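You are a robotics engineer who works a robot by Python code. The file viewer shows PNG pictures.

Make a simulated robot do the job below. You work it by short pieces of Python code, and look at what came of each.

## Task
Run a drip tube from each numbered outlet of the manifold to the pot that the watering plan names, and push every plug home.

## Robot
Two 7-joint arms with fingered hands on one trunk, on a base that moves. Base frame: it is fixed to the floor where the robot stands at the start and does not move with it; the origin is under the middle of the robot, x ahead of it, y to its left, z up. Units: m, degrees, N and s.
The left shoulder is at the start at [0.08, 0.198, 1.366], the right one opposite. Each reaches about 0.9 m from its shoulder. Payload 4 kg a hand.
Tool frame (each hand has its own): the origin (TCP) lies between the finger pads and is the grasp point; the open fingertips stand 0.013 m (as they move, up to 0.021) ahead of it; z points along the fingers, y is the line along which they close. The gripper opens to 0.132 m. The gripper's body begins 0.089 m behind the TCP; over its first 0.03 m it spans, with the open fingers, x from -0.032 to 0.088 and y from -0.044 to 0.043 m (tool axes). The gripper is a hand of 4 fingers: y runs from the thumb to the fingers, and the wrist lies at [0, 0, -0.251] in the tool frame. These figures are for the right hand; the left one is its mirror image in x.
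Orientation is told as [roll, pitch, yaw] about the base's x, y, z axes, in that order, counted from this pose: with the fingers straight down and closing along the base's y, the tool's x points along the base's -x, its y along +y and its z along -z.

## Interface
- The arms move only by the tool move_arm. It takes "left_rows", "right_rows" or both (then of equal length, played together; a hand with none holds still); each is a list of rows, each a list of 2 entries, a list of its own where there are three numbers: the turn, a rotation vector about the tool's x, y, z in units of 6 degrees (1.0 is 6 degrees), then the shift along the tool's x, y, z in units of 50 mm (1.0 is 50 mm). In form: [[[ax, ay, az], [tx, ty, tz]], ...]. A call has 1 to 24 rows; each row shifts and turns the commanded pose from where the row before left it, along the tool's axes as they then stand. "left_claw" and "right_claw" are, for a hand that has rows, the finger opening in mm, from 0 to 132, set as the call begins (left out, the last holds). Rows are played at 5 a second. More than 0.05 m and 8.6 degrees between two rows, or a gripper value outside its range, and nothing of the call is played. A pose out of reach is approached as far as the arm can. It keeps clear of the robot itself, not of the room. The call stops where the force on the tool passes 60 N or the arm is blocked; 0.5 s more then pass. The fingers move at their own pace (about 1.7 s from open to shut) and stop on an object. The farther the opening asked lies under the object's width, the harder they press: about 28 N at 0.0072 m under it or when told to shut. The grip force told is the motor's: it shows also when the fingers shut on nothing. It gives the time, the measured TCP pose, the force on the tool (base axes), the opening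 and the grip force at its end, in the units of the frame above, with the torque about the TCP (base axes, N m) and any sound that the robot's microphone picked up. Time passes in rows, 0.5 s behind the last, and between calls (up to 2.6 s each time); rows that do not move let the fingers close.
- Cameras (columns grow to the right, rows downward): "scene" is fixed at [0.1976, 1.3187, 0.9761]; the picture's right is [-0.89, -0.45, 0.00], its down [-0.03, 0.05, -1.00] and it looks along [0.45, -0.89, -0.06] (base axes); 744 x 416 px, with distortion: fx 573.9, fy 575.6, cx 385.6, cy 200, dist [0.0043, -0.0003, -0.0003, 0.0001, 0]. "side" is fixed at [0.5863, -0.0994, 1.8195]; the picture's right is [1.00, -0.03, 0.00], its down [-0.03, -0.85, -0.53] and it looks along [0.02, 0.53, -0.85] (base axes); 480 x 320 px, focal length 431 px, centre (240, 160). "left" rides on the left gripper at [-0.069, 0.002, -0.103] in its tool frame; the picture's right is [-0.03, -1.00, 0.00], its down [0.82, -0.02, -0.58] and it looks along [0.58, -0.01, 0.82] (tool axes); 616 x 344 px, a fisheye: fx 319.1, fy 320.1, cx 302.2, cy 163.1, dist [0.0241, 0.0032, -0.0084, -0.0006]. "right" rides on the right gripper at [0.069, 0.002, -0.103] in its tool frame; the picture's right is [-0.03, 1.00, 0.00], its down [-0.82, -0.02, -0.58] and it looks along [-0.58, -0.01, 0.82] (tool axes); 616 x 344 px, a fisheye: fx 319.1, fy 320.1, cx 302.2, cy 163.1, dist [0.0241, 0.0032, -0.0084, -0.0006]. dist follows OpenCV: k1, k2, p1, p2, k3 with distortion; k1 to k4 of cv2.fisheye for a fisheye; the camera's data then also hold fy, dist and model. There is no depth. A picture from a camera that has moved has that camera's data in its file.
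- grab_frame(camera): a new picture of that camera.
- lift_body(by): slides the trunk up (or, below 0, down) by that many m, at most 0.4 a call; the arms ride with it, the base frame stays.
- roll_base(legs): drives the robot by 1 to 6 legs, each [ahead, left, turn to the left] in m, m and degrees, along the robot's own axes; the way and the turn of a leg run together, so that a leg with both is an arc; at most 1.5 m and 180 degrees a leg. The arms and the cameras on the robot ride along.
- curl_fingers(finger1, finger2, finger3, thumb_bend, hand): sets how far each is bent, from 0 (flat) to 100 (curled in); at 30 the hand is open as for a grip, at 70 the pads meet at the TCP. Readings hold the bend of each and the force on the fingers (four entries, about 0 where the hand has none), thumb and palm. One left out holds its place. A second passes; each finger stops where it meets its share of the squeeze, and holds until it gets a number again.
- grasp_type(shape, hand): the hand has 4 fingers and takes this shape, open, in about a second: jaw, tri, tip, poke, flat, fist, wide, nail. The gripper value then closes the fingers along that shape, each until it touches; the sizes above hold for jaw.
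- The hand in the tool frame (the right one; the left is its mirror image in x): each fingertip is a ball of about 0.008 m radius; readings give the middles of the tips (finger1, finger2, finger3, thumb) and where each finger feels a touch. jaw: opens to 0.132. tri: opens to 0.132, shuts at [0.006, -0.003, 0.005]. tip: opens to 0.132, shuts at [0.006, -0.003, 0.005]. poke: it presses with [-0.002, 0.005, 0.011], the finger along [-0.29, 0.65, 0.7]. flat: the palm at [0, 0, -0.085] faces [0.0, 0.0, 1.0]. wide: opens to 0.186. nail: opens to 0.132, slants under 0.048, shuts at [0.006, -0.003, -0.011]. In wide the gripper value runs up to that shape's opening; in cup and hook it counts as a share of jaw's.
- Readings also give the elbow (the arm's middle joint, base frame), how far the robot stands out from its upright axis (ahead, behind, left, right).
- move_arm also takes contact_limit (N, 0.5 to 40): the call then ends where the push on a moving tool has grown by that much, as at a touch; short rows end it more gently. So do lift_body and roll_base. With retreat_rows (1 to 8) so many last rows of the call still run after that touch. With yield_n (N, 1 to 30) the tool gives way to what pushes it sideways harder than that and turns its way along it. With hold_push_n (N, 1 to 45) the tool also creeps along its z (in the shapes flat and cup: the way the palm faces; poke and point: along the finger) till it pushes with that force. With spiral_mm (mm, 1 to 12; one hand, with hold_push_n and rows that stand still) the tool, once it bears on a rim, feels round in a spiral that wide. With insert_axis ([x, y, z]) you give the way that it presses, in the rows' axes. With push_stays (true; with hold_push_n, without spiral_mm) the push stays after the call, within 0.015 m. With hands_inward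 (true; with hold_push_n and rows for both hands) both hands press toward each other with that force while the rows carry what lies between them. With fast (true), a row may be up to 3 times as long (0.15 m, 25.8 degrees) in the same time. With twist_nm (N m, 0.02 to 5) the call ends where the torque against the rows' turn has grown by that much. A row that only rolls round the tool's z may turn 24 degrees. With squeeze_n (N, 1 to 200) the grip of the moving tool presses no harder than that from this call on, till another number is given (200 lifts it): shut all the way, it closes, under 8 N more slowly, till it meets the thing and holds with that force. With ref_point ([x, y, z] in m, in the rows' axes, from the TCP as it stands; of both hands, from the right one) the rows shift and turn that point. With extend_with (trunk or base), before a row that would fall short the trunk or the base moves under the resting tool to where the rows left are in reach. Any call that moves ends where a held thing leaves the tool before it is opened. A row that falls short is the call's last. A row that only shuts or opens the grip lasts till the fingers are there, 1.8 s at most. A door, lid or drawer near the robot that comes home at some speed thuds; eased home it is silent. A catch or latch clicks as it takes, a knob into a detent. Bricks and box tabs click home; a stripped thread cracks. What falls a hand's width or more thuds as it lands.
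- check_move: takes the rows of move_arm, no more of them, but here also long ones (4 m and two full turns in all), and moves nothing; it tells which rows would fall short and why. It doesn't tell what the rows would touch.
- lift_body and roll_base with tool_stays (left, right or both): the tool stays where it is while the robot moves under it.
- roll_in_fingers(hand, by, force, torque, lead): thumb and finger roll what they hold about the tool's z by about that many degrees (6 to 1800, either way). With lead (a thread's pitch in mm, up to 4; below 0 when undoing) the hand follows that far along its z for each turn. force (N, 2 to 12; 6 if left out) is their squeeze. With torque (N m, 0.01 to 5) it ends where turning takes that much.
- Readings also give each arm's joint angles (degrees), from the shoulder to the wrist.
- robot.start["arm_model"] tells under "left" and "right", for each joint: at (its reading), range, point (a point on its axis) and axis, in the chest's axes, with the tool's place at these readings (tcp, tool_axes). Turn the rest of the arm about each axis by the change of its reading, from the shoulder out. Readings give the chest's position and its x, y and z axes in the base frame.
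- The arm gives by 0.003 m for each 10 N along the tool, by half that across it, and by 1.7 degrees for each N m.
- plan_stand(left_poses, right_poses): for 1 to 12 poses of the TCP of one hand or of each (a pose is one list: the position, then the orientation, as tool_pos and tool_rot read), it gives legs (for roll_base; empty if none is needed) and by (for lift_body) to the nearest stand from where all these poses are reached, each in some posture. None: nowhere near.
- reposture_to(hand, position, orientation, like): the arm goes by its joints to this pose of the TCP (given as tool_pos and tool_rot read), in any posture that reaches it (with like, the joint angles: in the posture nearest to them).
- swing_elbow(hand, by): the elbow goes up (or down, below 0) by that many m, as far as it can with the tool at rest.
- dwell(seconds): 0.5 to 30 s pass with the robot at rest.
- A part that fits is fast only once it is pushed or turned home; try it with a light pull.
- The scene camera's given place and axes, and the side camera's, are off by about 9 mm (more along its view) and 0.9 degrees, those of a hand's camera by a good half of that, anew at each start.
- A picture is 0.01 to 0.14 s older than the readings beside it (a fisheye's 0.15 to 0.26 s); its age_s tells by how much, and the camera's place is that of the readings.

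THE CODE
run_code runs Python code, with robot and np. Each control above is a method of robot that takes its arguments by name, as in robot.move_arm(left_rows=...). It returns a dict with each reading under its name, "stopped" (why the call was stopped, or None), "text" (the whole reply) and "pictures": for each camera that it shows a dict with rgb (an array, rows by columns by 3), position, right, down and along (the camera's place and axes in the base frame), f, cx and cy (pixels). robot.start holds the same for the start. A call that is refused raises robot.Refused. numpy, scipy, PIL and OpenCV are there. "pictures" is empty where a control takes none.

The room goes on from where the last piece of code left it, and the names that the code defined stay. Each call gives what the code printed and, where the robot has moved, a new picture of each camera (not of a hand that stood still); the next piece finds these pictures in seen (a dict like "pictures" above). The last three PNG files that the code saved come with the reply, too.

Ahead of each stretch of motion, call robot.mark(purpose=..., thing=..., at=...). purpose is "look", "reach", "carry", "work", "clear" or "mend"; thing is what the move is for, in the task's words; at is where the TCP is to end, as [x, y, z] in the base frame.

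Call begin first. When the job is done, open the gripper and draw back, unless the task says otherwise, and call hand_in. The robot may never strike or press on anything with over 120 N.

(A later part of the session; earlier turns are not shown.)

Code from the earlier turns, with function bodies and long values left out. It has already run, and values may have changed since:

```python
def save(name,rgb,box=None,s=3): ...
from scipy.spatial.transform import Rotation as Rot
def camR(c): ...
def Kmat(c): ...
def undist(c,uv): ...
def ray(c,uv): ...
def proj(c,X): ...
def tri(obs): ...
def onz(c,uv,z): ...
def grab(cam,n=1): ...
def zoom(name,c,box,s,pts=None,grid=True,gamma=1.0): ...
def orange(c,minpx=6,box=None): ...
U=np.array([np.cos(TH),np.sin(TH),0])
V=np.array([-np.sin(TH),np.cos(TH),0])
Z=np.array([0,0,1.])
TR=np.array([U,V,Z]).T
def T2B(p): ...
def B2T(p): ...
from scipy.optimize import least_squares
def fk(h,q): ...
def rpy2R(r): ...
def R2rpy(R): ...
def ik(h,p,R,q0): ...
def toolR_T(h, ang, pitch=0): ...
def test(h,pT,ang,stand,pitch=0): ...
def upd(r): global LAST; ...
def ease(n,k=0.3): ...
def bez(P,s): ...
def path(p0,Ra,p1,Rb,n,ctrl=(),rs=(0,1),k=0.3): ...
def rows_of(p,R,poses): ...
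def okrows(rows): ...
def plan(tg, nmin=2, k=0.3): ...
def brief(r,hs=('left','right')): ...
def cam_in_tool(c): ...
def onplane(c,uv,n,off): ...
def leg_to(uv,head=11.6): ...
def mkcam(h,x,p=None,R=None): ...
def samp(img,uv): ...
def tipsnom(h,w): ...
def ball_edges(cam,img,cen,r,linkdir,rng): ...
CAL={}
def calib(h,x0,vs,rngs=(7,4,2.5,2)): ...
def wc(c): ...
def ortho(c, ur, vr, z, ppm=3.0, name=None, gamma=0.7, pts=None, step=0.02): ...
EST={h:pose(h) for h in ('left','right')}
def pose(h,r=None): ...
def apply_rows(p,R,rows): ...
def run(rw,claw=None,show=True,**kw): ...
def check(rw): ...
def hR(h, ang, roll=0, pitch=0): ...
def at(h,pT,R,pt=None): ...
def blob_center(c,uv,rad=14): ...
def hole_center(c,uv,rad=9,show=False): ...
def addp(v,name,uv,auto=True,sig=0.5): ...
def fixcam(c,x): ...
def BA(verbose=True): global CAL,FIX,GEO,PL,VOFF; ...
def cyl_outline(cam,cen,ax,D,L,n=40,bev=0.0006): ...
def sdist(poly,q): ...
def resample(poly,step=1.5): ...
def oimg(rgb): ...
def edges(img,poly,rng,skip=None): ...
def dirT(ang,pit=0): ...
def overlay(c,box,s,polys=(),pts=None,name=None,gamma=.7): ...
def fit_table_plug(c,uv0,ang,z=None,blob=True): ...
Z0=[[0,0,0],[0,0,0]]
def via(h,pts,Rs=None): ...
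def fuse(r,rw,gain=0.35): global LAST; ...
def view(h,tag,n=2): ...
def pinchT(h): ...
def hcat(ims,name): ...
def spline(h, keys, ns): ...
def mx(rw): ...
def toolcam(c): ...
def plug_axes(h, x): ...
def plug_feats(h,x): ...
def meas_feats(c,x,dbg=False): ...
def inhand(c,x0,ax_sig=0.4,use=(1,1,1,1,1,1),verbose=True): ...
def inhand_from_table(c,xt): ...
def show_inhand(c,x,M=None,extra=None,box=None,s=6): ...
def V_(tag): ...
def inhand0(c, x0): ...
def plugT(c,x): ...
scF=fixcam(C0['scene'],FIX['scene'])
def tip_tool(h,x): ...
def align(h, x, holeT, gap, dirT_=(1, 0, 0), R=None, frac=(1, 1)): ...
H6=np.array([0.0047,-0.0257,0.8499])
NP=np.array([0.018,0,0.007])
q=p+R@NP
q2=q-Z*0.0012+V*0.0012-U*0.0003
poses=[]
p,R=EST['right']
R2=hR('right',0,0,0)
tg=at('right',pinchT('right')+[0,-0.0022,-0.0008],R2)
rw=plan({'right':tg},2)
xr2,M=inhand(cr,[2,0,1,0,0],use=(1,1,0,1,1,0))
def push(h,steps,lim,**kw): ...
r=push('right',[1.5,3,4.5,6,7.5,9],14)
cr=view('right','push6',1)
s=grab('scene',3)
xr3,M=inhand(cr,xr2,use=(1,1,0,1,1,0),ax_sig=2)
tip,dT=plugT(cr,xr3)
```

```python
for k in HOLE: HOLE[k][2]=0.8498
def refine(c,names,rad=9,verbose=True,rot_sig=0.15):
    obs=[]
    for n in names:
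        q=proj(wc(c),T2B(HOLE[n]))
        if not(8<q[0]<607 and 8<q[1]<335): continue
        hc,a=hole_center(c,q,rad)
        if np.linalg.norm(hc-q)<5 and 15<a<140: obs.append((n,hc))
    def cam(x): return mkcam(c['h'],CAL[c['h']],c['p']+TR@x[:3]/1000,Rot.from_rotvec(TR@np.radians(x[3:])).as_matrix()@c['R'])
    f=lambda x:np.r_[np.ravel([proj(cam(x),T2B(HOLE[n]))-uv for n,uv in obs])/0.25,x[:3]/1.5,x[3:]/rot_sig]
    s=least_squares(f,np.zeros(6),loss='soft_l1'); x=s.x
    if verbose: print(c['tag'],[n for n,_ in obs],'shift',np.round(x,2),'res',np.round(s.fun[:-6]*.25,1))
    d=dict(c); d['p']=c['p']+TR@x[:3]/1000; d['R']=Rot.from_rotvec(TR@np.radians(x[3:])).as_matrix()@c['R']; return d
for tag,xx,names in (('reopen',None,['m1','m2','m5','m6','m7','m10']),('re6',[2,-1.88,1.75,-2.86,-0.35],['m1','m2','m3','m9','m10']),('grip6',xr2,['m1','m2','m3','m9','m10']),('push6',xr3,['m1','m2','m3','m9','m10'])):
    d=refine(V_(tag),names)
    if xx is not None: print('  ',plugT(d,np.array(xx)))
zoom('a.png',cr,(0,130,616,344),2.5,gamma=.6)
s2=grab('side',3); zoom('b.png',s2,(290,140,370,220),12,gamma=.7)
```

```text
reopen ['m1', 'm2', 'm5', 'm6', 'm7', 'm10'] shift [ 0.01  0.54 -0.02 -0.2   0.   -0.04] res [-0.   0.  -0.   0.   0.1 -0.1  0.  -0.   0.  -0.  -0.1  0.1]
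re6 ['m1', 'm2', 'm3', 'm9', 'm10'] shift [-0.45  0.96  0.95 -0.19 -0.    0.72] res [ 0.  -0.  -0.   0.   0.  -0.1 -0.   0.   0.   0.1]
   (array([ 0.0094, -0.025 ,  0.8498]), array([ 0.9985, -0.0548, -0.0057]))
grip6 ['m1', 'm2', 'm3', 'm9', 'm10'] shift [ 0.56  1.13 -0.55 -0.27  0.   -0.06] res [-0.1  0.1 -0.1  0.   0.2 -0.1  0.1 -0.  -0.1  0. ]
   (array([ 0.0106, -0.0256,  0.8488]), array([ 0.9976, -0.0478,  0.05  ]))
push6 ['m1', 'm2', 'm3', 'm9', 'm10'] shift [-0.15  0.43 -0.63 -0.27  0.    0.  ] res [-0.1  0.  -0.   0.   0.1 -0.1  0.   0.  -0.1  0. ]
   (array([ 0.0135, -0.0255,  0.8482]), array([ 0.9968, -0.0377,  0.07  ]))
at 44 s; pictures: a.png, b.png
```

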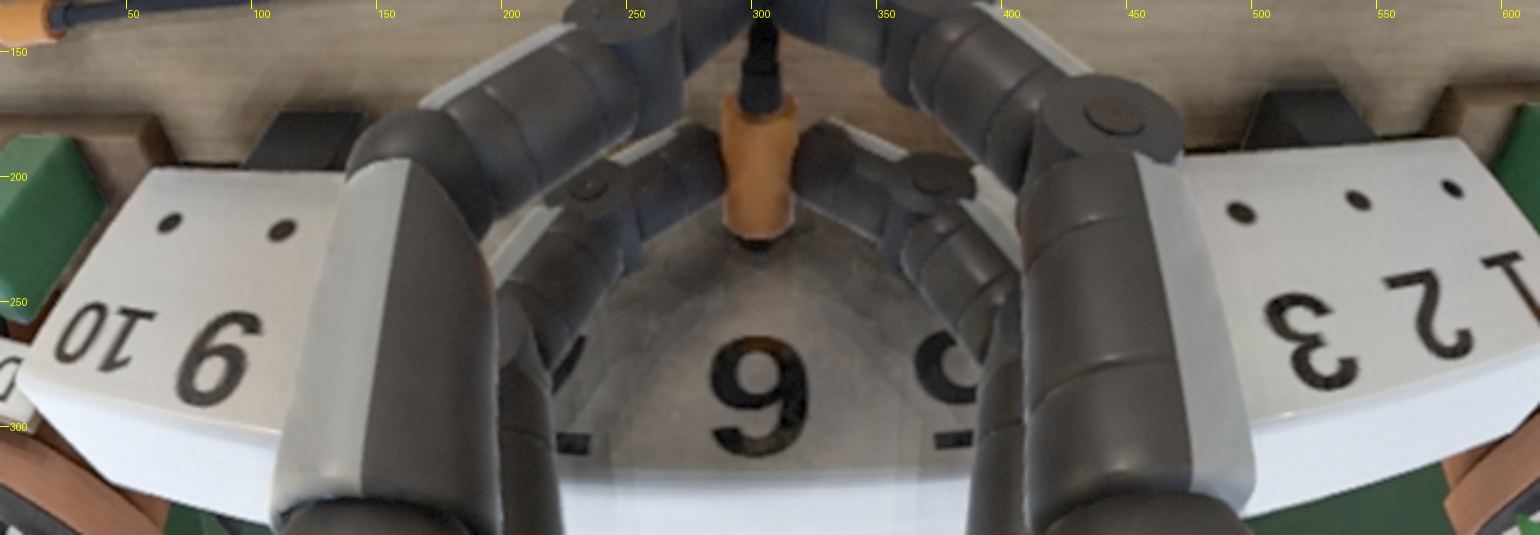

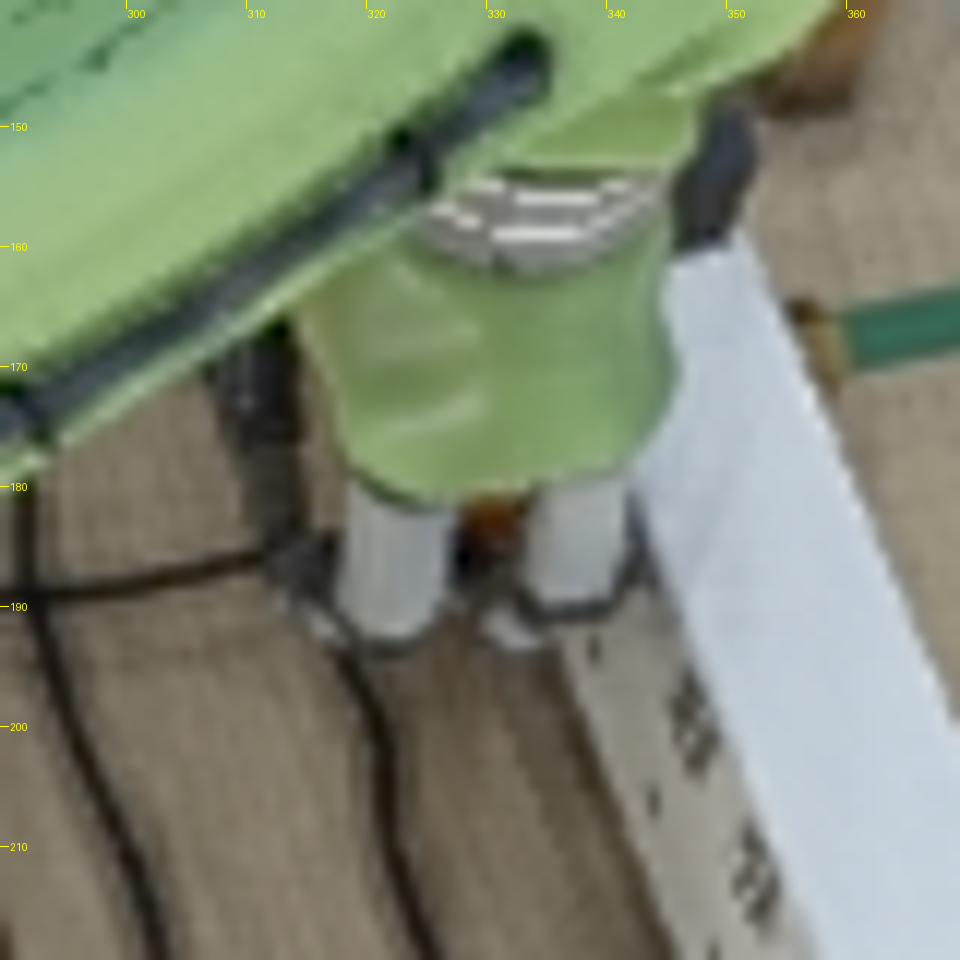

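```python
p,R=EST['right']; d=Z*0.0018-V*0.0008
rw={'right':rows_of(p,R,[(p+d*0.5,R),(p+d,R),(p+d,R)]+[(p+d+U*a/1000,R) for a in (1,2,3,4)])}
r=run(rw,squeeze_n=20,contact_limit=14); print(r['right_wrist_torque'],r.get('right_touch'))
cr=view('right','push6b',1); s=grab('scene',3)
xr3,M=inhand(cr,xr3,use=(1,1,0,1,1,0),ax_sig=2); d=refine(cr,['m1','m2','m3','m9','m10']); tip,dT=plugT(d,xr3); print('pin ball',tip,dT)
hcat([show_inhand(cr,xr3,M,s=6),zoom(None,s,(290,212,335,247),20,pts=[proj(scF,T2B(tip)),proj(scF,T2B(H6))],gamma=.6)],'a.png')
```

```text
right meas-pred mm [-6.5  1.4 -1.9] deg [-0.09  0.7  -0.23]
t 45.4 stopped None base [0.2672, 0.3223, 11.6] chest [0.267, 0.3223, 1.3815]
  >> right joints allow a turn about the tool's z of: [100.0, -250.0]
right T [-0.0294 -0.0244  0.8546] rot [-0.2, 0.7, 11.3] F(T) [-15.3  -2.5   1.5] w 0.0046 g 19.9 ff [0.1, 17.4, 20.5, 0.1, 0.1, 0.1] q [-20  24  14  56 141 116  72]
[-0.02, 0.1, -0.05] [None, [-0.0176, 0.007, 0.0044], [-0.0191, -0.0077, 0.0053], None]
right inhand ax,y,z,yaw,pitch [ 1.96 -0.56  2.06 -0.95  3.34] res [-0.  0.  0.  0. -0.  0.]
push6b ['m1', 'm2', 'm3', 'm9', 'm10'] shift [-0.24  0.31 -0.31 -0.19  0.    0.06] res [-0.1 -0.  -0.   0.   0.1 -0.1 -0.   0.   0.   0. ]
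pin ball [ 0.0162 -0.0253  0.8482] [ 0.9987 -0.0203  0.0462]
at 45 s; pictures: scene, side, a.png
```

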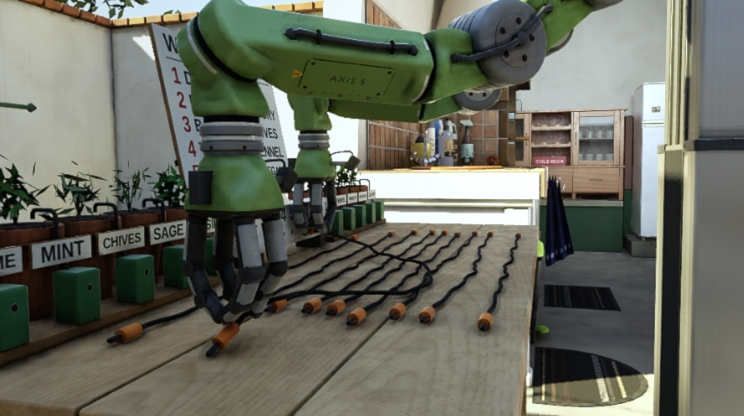

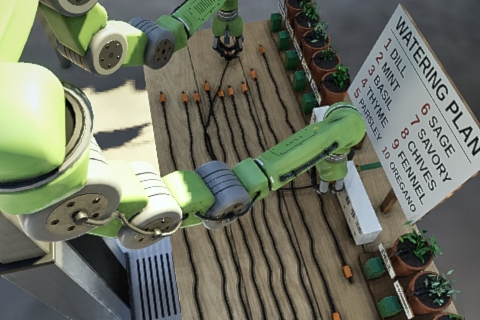

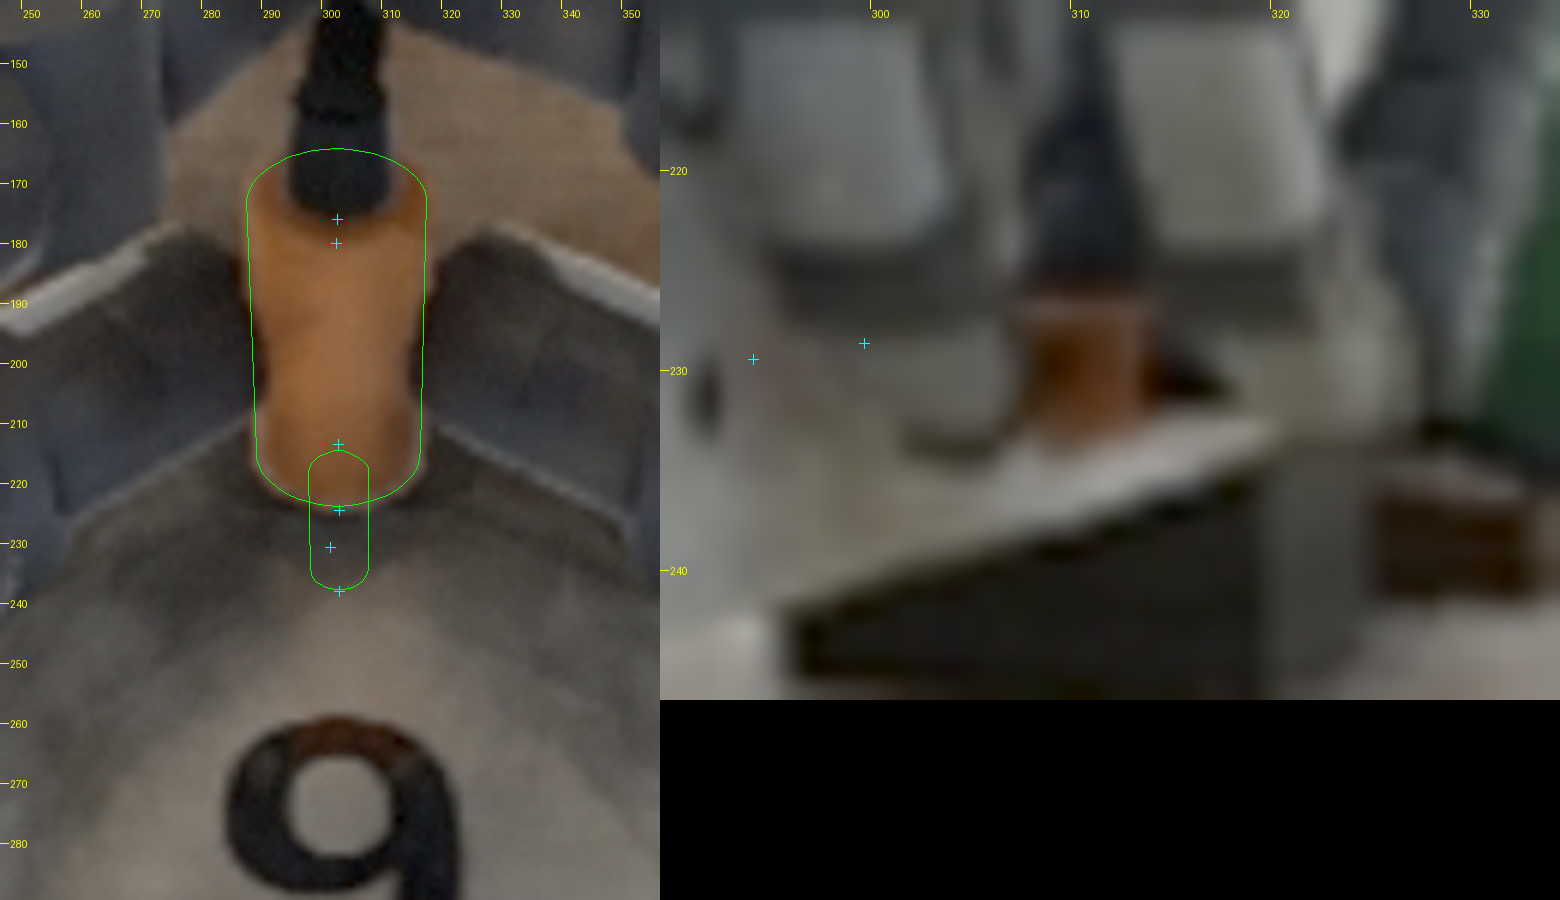

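```python
p,R=EST['right']; d=Z*0.0010-V*0.0005
rw={'right':rows_of(p,R,[(p+d*min(1,a/2)+U*a/1000,R) for a in (1,2,3,4)])}
r=run(rw,contact_limit=14); print(r['right_wrist_torque'],r.get('right_touch'))
cr=view('right','push6c',1); s=grab('scene',3)
xr3,M=inhand(cr,xr3,use=(1,1,0,1,1,0),ax_sig=2); d=refine(cr,['m1','m2','m3','m9','m10']); tip,dT=plugT(d,xr3); print('pin ball',tip,dT)
hcat([show_inhand(cr,xr3,M,s=6),zoom(None,s,(290,212,335,247),20,pts=[proj(scF,T2B(tip)),proj(scF,T2B(H6))],gamma=.6)],'a.png')
```

```text
right meas-pred mm [-6.9 -0.2 -2.6] deg [-0.09  0.7  -0.13]
t 46.8 stopped None base [0.2673, 0.3223, 11.6] chest [0.2672, 0.3228, 1.3814]
  >> right joints allow a turn about the tool's z of: [100.0, -250.0]
  >> heard: snap
right T [-0.0258 -0.0264  0.8549] rot [-0.2, 0.7, 11.4] F(T) [-13.6  -1.6   0.6] w 0.0043 g 20.3 ff [0.0, 17.8, 19.9, 0.0, 0.0, 0.0] q [-20  25  14  55 142 116  72]
[-0.02, 0.07, -0.02] [None, [-0.0175, 0.006, 0.0041], [-0.0186, -0.0072, 0.0048], None]
right inhand ax,y,z,yaw,pitch [ 2.06 -0.51  3.09 -1.01  1.39] res [-0.01  0.01 -0.   -0.    0.    0.  ]
push6c ['m1', 'm2', 'm3', 'm9', 'm10'] shift [ 0.52  2.08 -0.22 -0.13  0.    0.  ] res [-0.1  0.  -0.   0.   0.1 -0.1  0.   0.  -0.   0. ]
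pin ball [ 0.0206 -0.0255  0.8467] [ 0.9997 -0.021   0.0121]
at 47 s; pictures: scene, right, side, a.png
```

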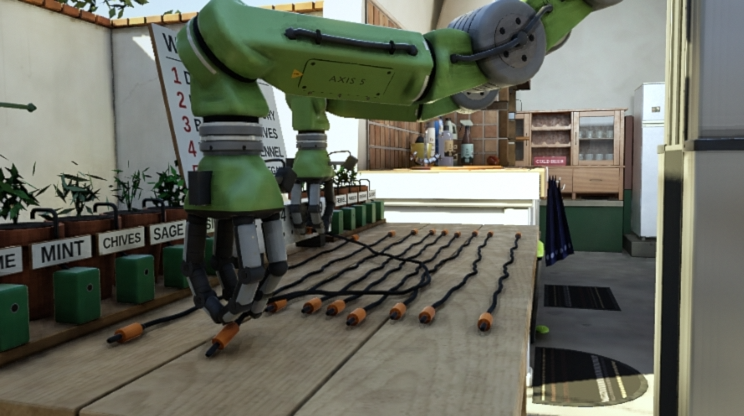

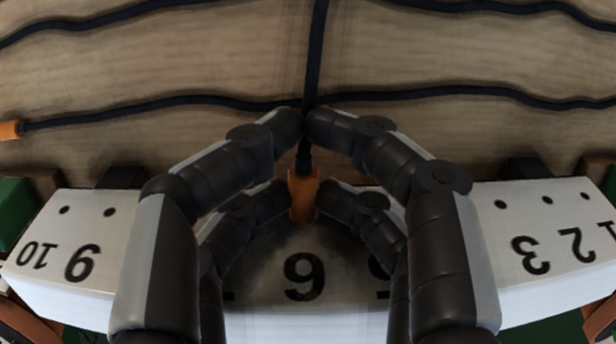

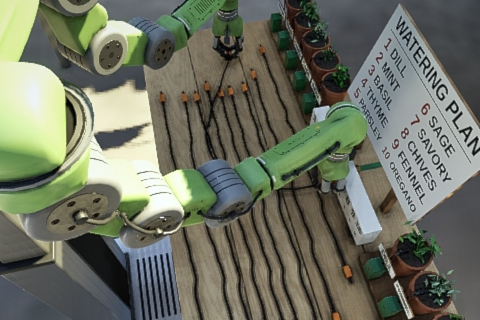

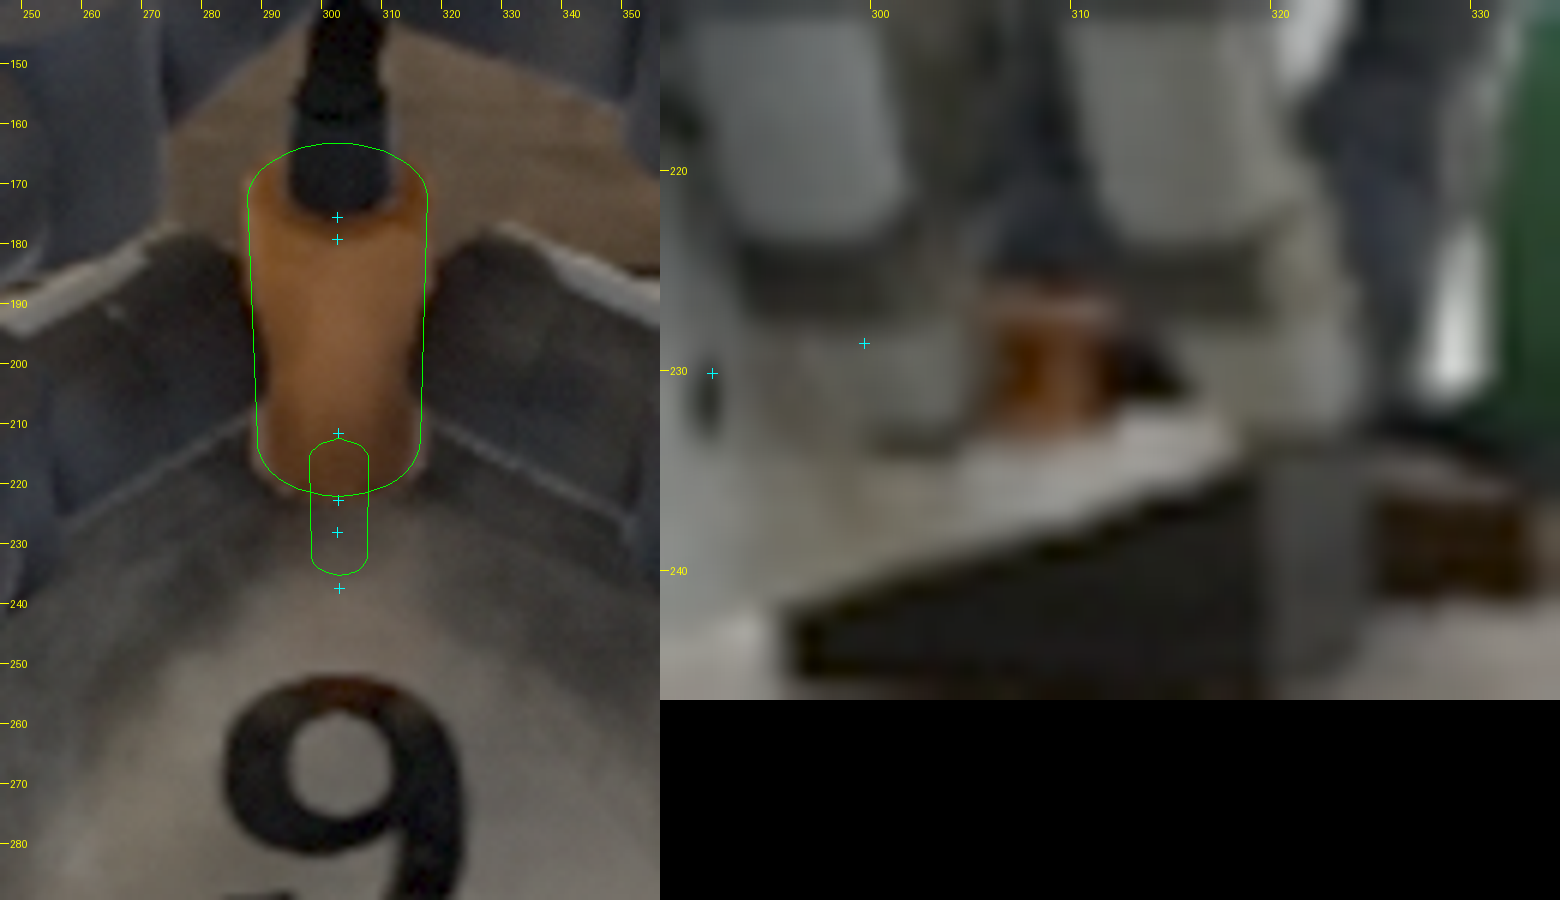

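```python
p,R=EST['right']; d=-Z*0.0022
rw={'right':rows_of(p,R,[(p+d*min(1,a/7)-U*a/1000,R) for a in (3,6.5,9)])}
r=run(rw)
cr=view('right','pull6',1); s=grab('scene',3)
xr4,M=inhand(cr,[-0.5,-0.5,0,0,0],use=(1,1,0,1,1,0),ax_sig=2); d=refine(cr,['m1','m2','m3','m9','m10']); tip,dT=plugT(d,xr4); print('pin ball',tip,dT)
hcat([show_inhand(cr,xr4,M,s=6),zoom(None,s,(290,212,335,247),20,gamma=.6)],'a.png')
```

```text
right meas-pred mm [ 2.   1.2 -0.7] deg [-0.1   0.   -0.03]
t 47.8 stopped None base [0.2675, 0.3224, 11.6] chest [0.2697, 0.3241, 1.3824]
  >> right joints allow a turn about the tool's z of: [100.0, -250.0]
right T [-0.0259 -0.0251  0.8546] rot [-0.2, 0.0, 11.5] F(T) [ 3.1 -1.2 -1.5] w 0.0043 g 20.2 ff [0.0, 18.6, 18.8, 0.0, 0.0, 0.0] q [-20  23  15  57 141 116  71]
right inhand ax,y,z,yaw,pitch [-0.48 -0.22 -0.75 -1.49 -0.48] res [-0.  0.  0. -0.  0. -0.]
pull6 ['m1', 'm2', 'm3', 'm9', 'm10'] shift [-0.16  0.56  0.12 -0.16 -0.   -0.  ] res [-0.1  0.  -0.   0.   0.1 -0.1  0.   0.  -0.   0. ]
pin ball [ 0.0175 -0.0256  0.8503] [ 0.9996 -0.0279 -0.0082]
at 48 s; pictures: scene, side, a.png
```

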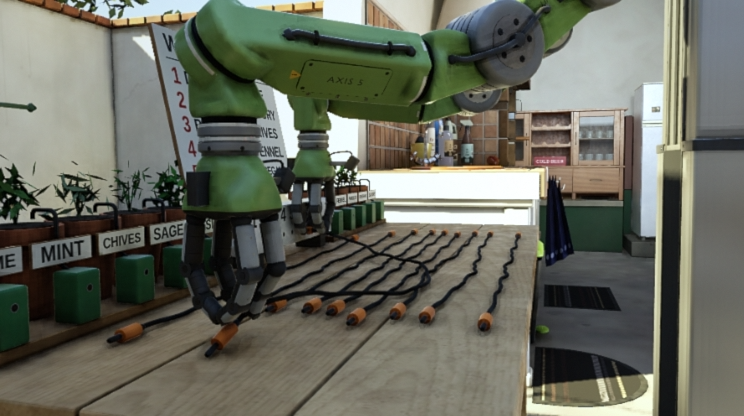

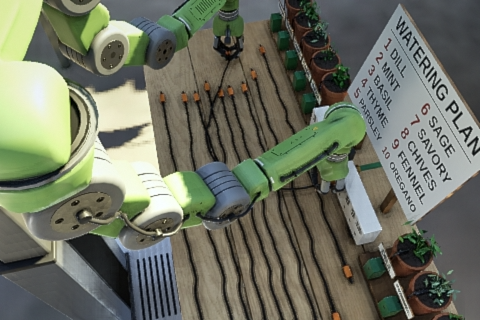

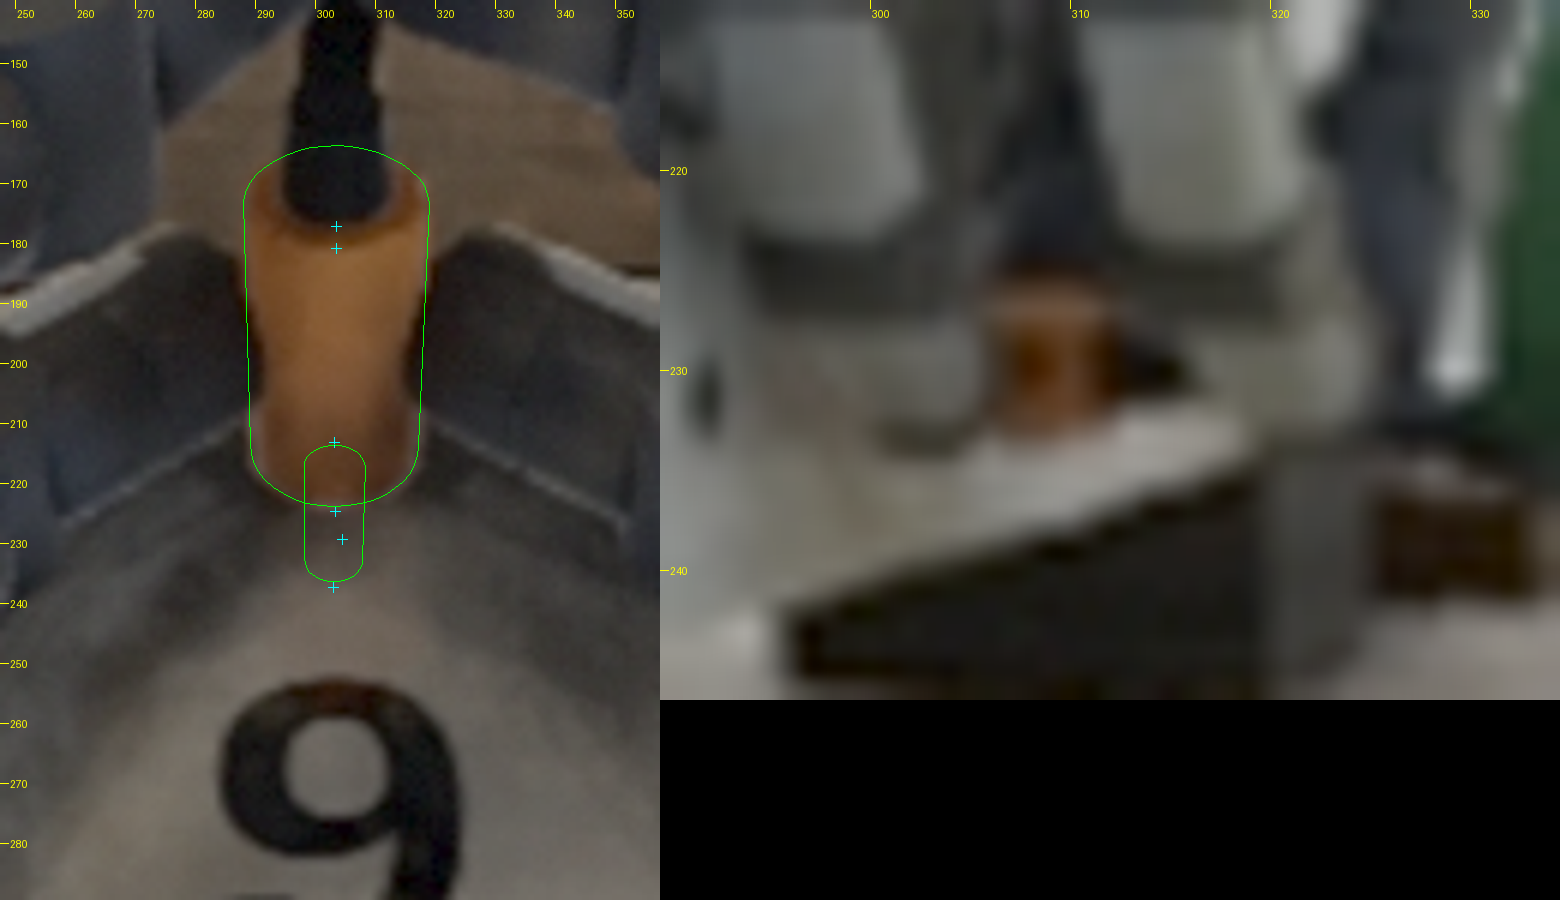

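```python
robot.mark(purpose="mend",thing="slipped plug for SAGE",at=at('left',(-0.155,0.515,0.809),hR('left',75))['p'].tolist())
r=robot.curl_fingers(hand='left',finger1=73,thumb_bend=73,finger2=61,finger3=61); fuse(r,{})
print(r['left_fingertips'])
p,R=EST['right']; pl,Rl=EST['left']; tl=at('left',pinchT('left')*[1,1,0]+[0,0,0.8092],hR('left',75))
rw={'right':rows_of(p,R,[(p+U*0.001,R),(p+U*0.001,R),(p+Z*0.006,R),(p+Z*0.022-U*0.006,R),(p+Z*0.040-U*0.018,R),(p+Z*0.05-U*0.03,R)]),
    'left':rows_of(pl,Rl,path(pl,Rl,tl['p'],tl['R'],6,k=0.45))}
robot.mark(purpose="clear",thing="plug in outlet 6",at=(p+Z*0.05-U*0.03).tolist())
r=run(rw,dict(right=24)); print(r['left_fingertips'])
cl=view('left','relay',1); cr=view('right','done6',1); s=grab('scene',2)
xl=inhand0(cl,np.array([2,0,2,0,0.])); xl,M=inhand(cl,xl); xt,P_,e=fit_table_plug(cl,pinchT('left')[:2],75); print(xt,inhand_from_table(cl,xt))
hcat([show_inhand(cl,xl,M,s=5,box=(220,90,370,260)),zoom(None,s,(180,290,280,370),8,gamma=.6)],'a.png')
```

```text
[[-0.0181, 0.0073, 0.0038], [0.0182, 0.0219, 0.0053], [0.0179, -0.0223, 0.0046], [-0.0182, -0.0074, 0.0045]]
   left meas-pred mm [-0.3  0.4  0.4] deg [-0.1   0.03  0.4 ]
   right meas-pred mm [-1.9  0.8 -0.2] deg [ 0.   -0.1  -0.03]
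t 50.5 stopped None base [0.2673, 0.3223, 11.6] chest [0.2687, 0.3247, 1.3828]
  >> left joints allow a turn about the tool's z of: [270.0, -80.0]
  >> right joints allow a turn about the tool's z of: [110.0, -240.0]
right T [-0.0598 -0.0255  0.9051] rot [-0.1, -0.1, 11.5] F(T) [ 0.1 -0.  -0.7] w 0.0243 g 0.0 ff [0.1, 0.0, 0.0, 0.1, 0.0, 0.1] q [-22  13  26  67 130 134  62]
left T [-0.1605  0.4974  0.8146] rot [0.0, -0.1, -93.0] F(T) [-0.3 -0.   0.5] w 0.001 g 0.3 ff [0.0, 0.2, 0.1, 0.0, 0.1, 0.1] q [ 42   6  33  50 145 108  89]
[[-0.0181, 0.0073, 0.0038], [0.0182, 0.0219, 0.0053], [0.018, -0.0234, 0.0052], [-0.0182, -0.0074, 0.0045]]
left inhand ax,y,z,yaw,pitch [ 1.88 -0.42  5.36  7.72  7.7 ] res [ 0.25 -4.3   0.2  -0.01  0.01 -0.  ]
[-154.4244  518.8025   81.4559] [ 4.4481 -0.0943  2.3263  6.3159  0.0348]
at 51 s; pictures: scene, right, left, side, a.png
```

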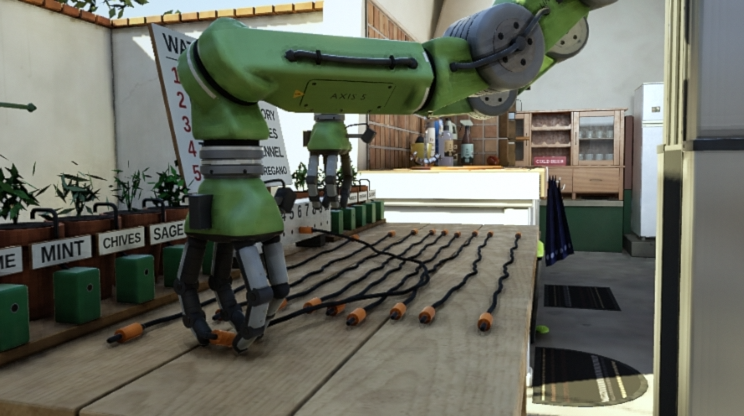

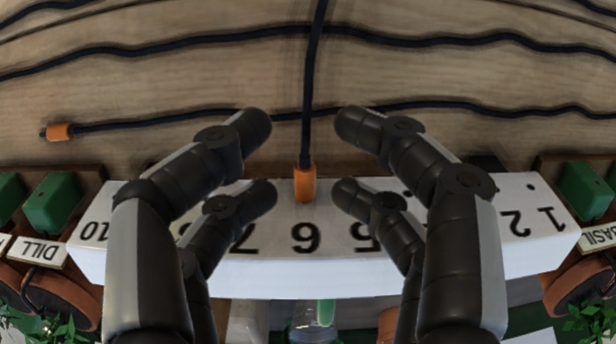

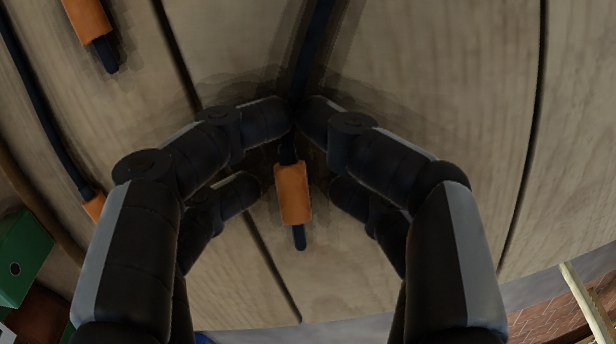

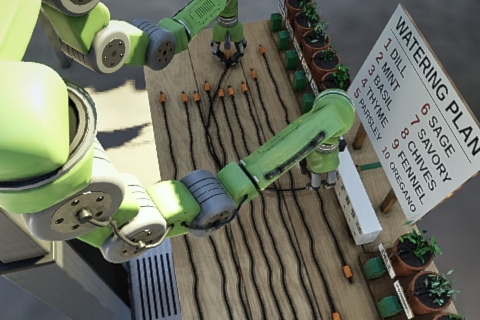

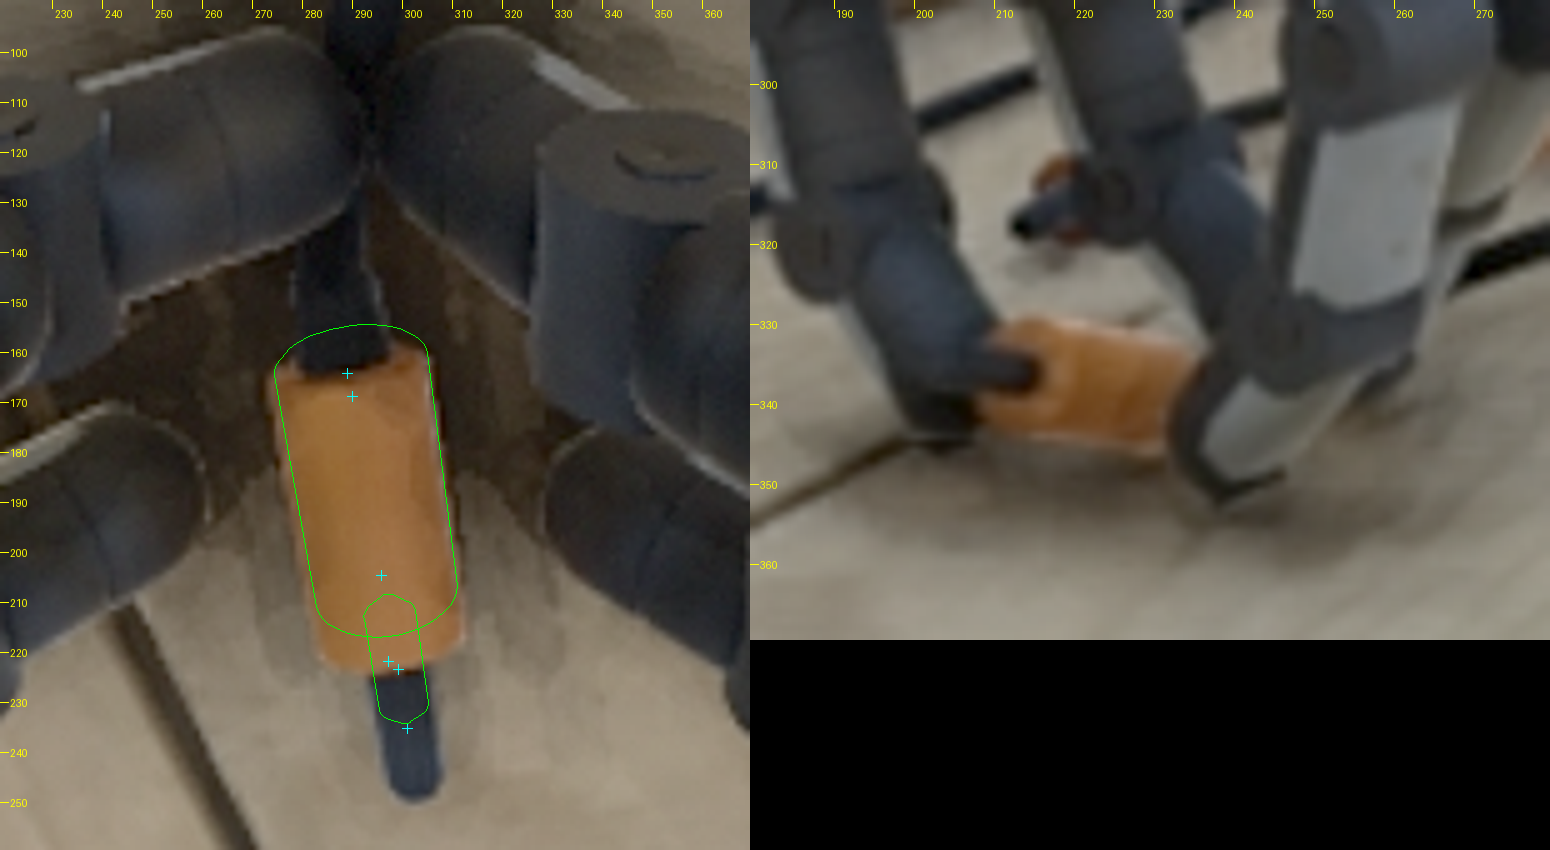

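```python
robot.mark(purpose="mend",thing="slipped plug for SAGE",at=EST['left'][0].tolist())
r=run({'left':[Z0,Z0]},dict(left=24))
cl=view('left','relay2',1); s=grab('scene',2)
xt,P_,e=fit_table_plug(cl,pinchT('left')[:2],80); xl=inhand_from_table(cl,xt); print(xt,xl); xl2,M=inhand(cl,xl)
hcat([show_inhand(cl,xl,M,s=5,box=(220,90,370,260)),zoom(None,s,(180,280,290,370),7,gamma=.6)],'a.png')
```

```text
left meas-pred mm [-0.1  0.3  0.3] deg [-0.06  0.02  0.26]
t 52.1 stopped None base [0.2673, 0.3223, 11.6] chest [0.269, 0.3248, 1.3828]
  >> left joints allow a turn about the tool's z of: [270.0, -80.0]
left T [-0.1604  0.4974  0.8146] rot [0.0, -0.1, -93.0] F(T) [0.4 0.  0.4] w 0.0249 g 0.0 ff [0.1, 0.5, 0.1, 0.1, 0.1, 0.1] q [ 42   6  33  51 145 108  89]
[-156.1939  516.1387   81.9379] [1.3404 0.8485 2.4115 6.7069 0.0574]
left inhand ax,y,z,yaw,pitch [ 1.36  1.07  2.4   5.96 -0.05] res [-0.04  0.09 -0.05  0.09 -0.33  0.17]
at 52 s; pictures: scene, left, side, a.png
```

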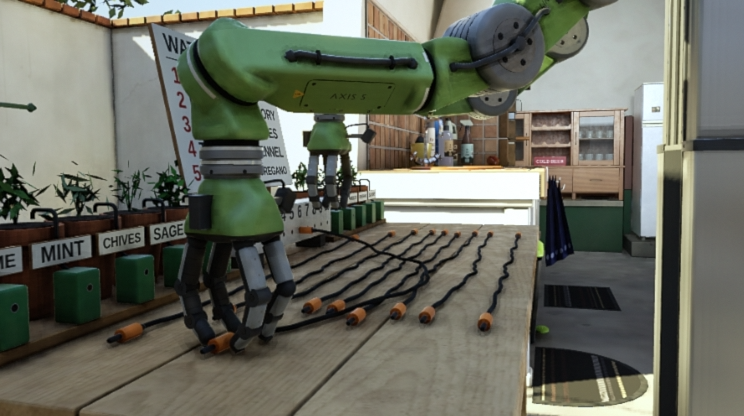

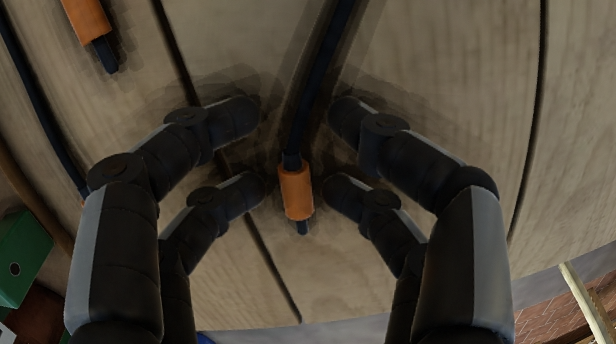

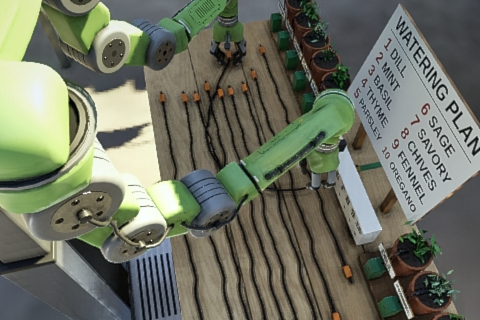

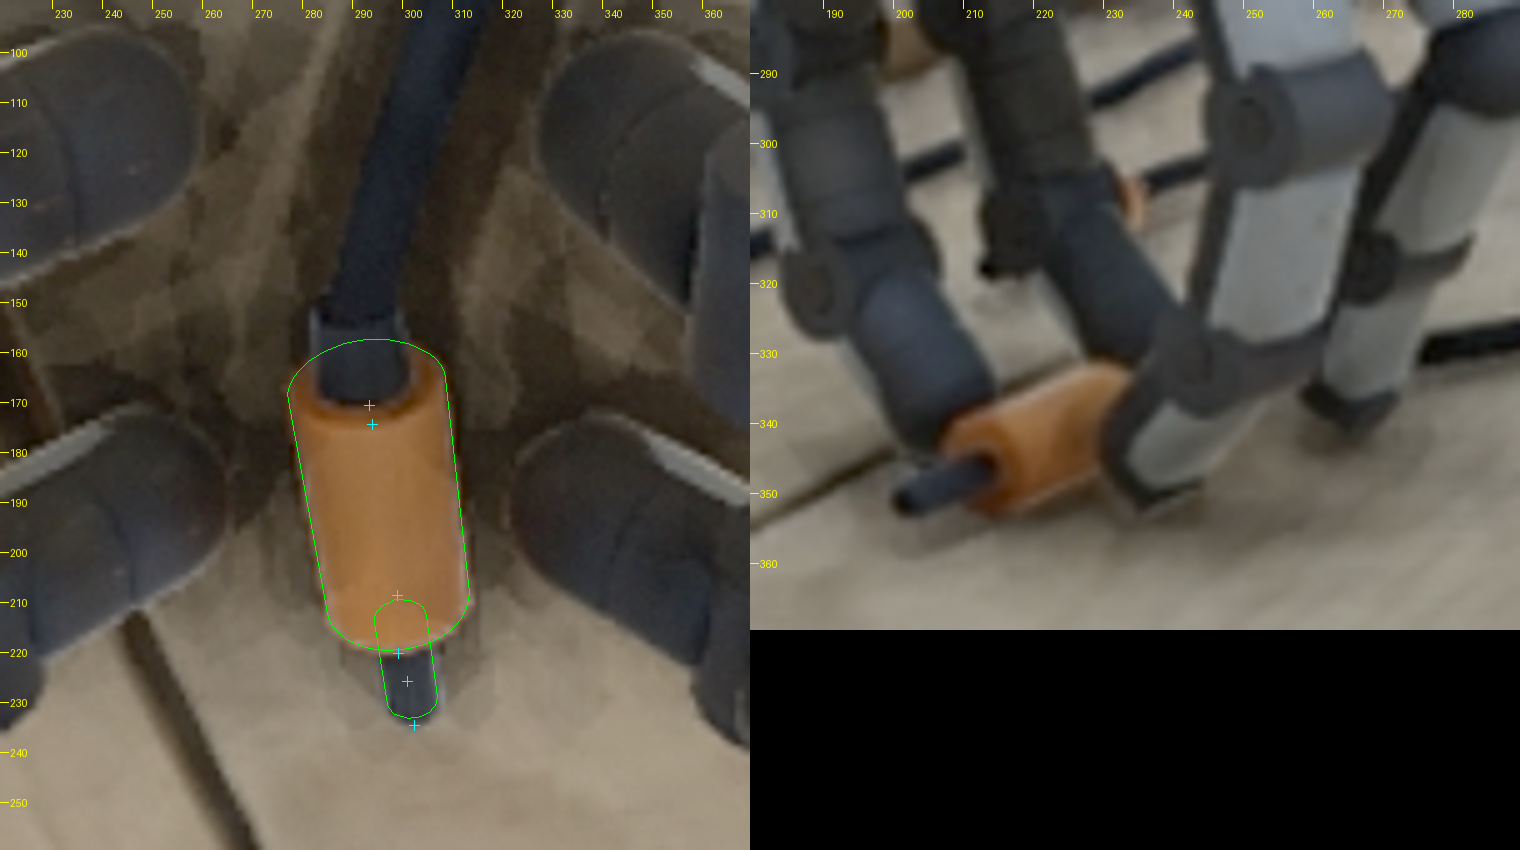

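```python
tg=at('left',np.array([xt[0]/1000,xt[1]/1000,0.8082])-dirT(78)*0.0012,hR('left',78))
rw=plan({'left':tg},2)
robot.mark(purpose="reach",thing="plug for SAGE",at=tg['p'].tolist())
r=run(rw)
r=run({'left':[Z0]*5},dict(left=0),squeeze_n=8); print(r['left_fingertips'],r.get('left_touch'))
cl=view('left','regrip',1)
xt,P_,e=fit_table_plug(cl,pinchT('left')[:2],80); xl=inhand_from_table(cl,xt); print(xt,xl); xl2,M=inhand(cl,[1.2,0,1.7,4,0])
show_inhand(cl,xl2,M,s=5,box=(220,90,370,260)).save('a.png')
```

```text
left meas-pred mm [1.8 0.4 0.4] deg [ 0.01 -0.41 -0.  ]
t 52.9 stopped None base [0.2673, 0.3223, 11.6] chest [0.2688, 0.3245, 1.3829]
  >> left joints allow a turn about the tool's z of: [270.0, -80.0]
left T [-0.1583  0.4978  0.8136] rot [0.4, 0.1, -90.4] F(T) [ 0.5 -0.6  1.1] w 0.0252 g 0.2 ff [0.0, 0.0, 1.0, 0.0, 0.5, 0.0] q [ 42   6  33  51 146 108  92]
   left meas-pred mm [-1.4  1.   3.5] deg [-0.07 -0.15  0.  ]
t 54.8 stopped None base [0.2673, 0.3223, 11.6] chest [0.2683, 0.3242, 1.3829]
  >> left joints allow a turn about the tool's z of: [270.0, -80.0]
left T [-0.1609  0.4985  0.8168] rot [0.3, 0.0, -90.4] F(T) [-1.   0.8  5.3] w 0.0 g 8.0 ff [0.1, 6.5, 6.6, 0.0, 4.1, 0.0] q [ 42   6  33  51 146 108  91]
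[[-0.0176, 0.0092, 0.007], [0.0178, 0.0121, 0.0051], [0.018, -0.0119, 0.005], [-0.0188, -0.0074, 0.0078]] [None, [0.0178, 0.0076, 0.0076], [0.0192, -0.0071, 0.0066], [-0.0175, -0.0102, 0.0159]]
[-156.6257  519.1318   80.4122] [3.0348 0.1107 4.7996 2.4122 0.0126]
left inhand ax,y,z,yaw,pitch [1.27 0.26 3.19 2.34 2.95] res [-0.14  0.41 -0.17  0.05 -0.15  0.09]
at 55 s; pictures: scene, left, side, a.png
```

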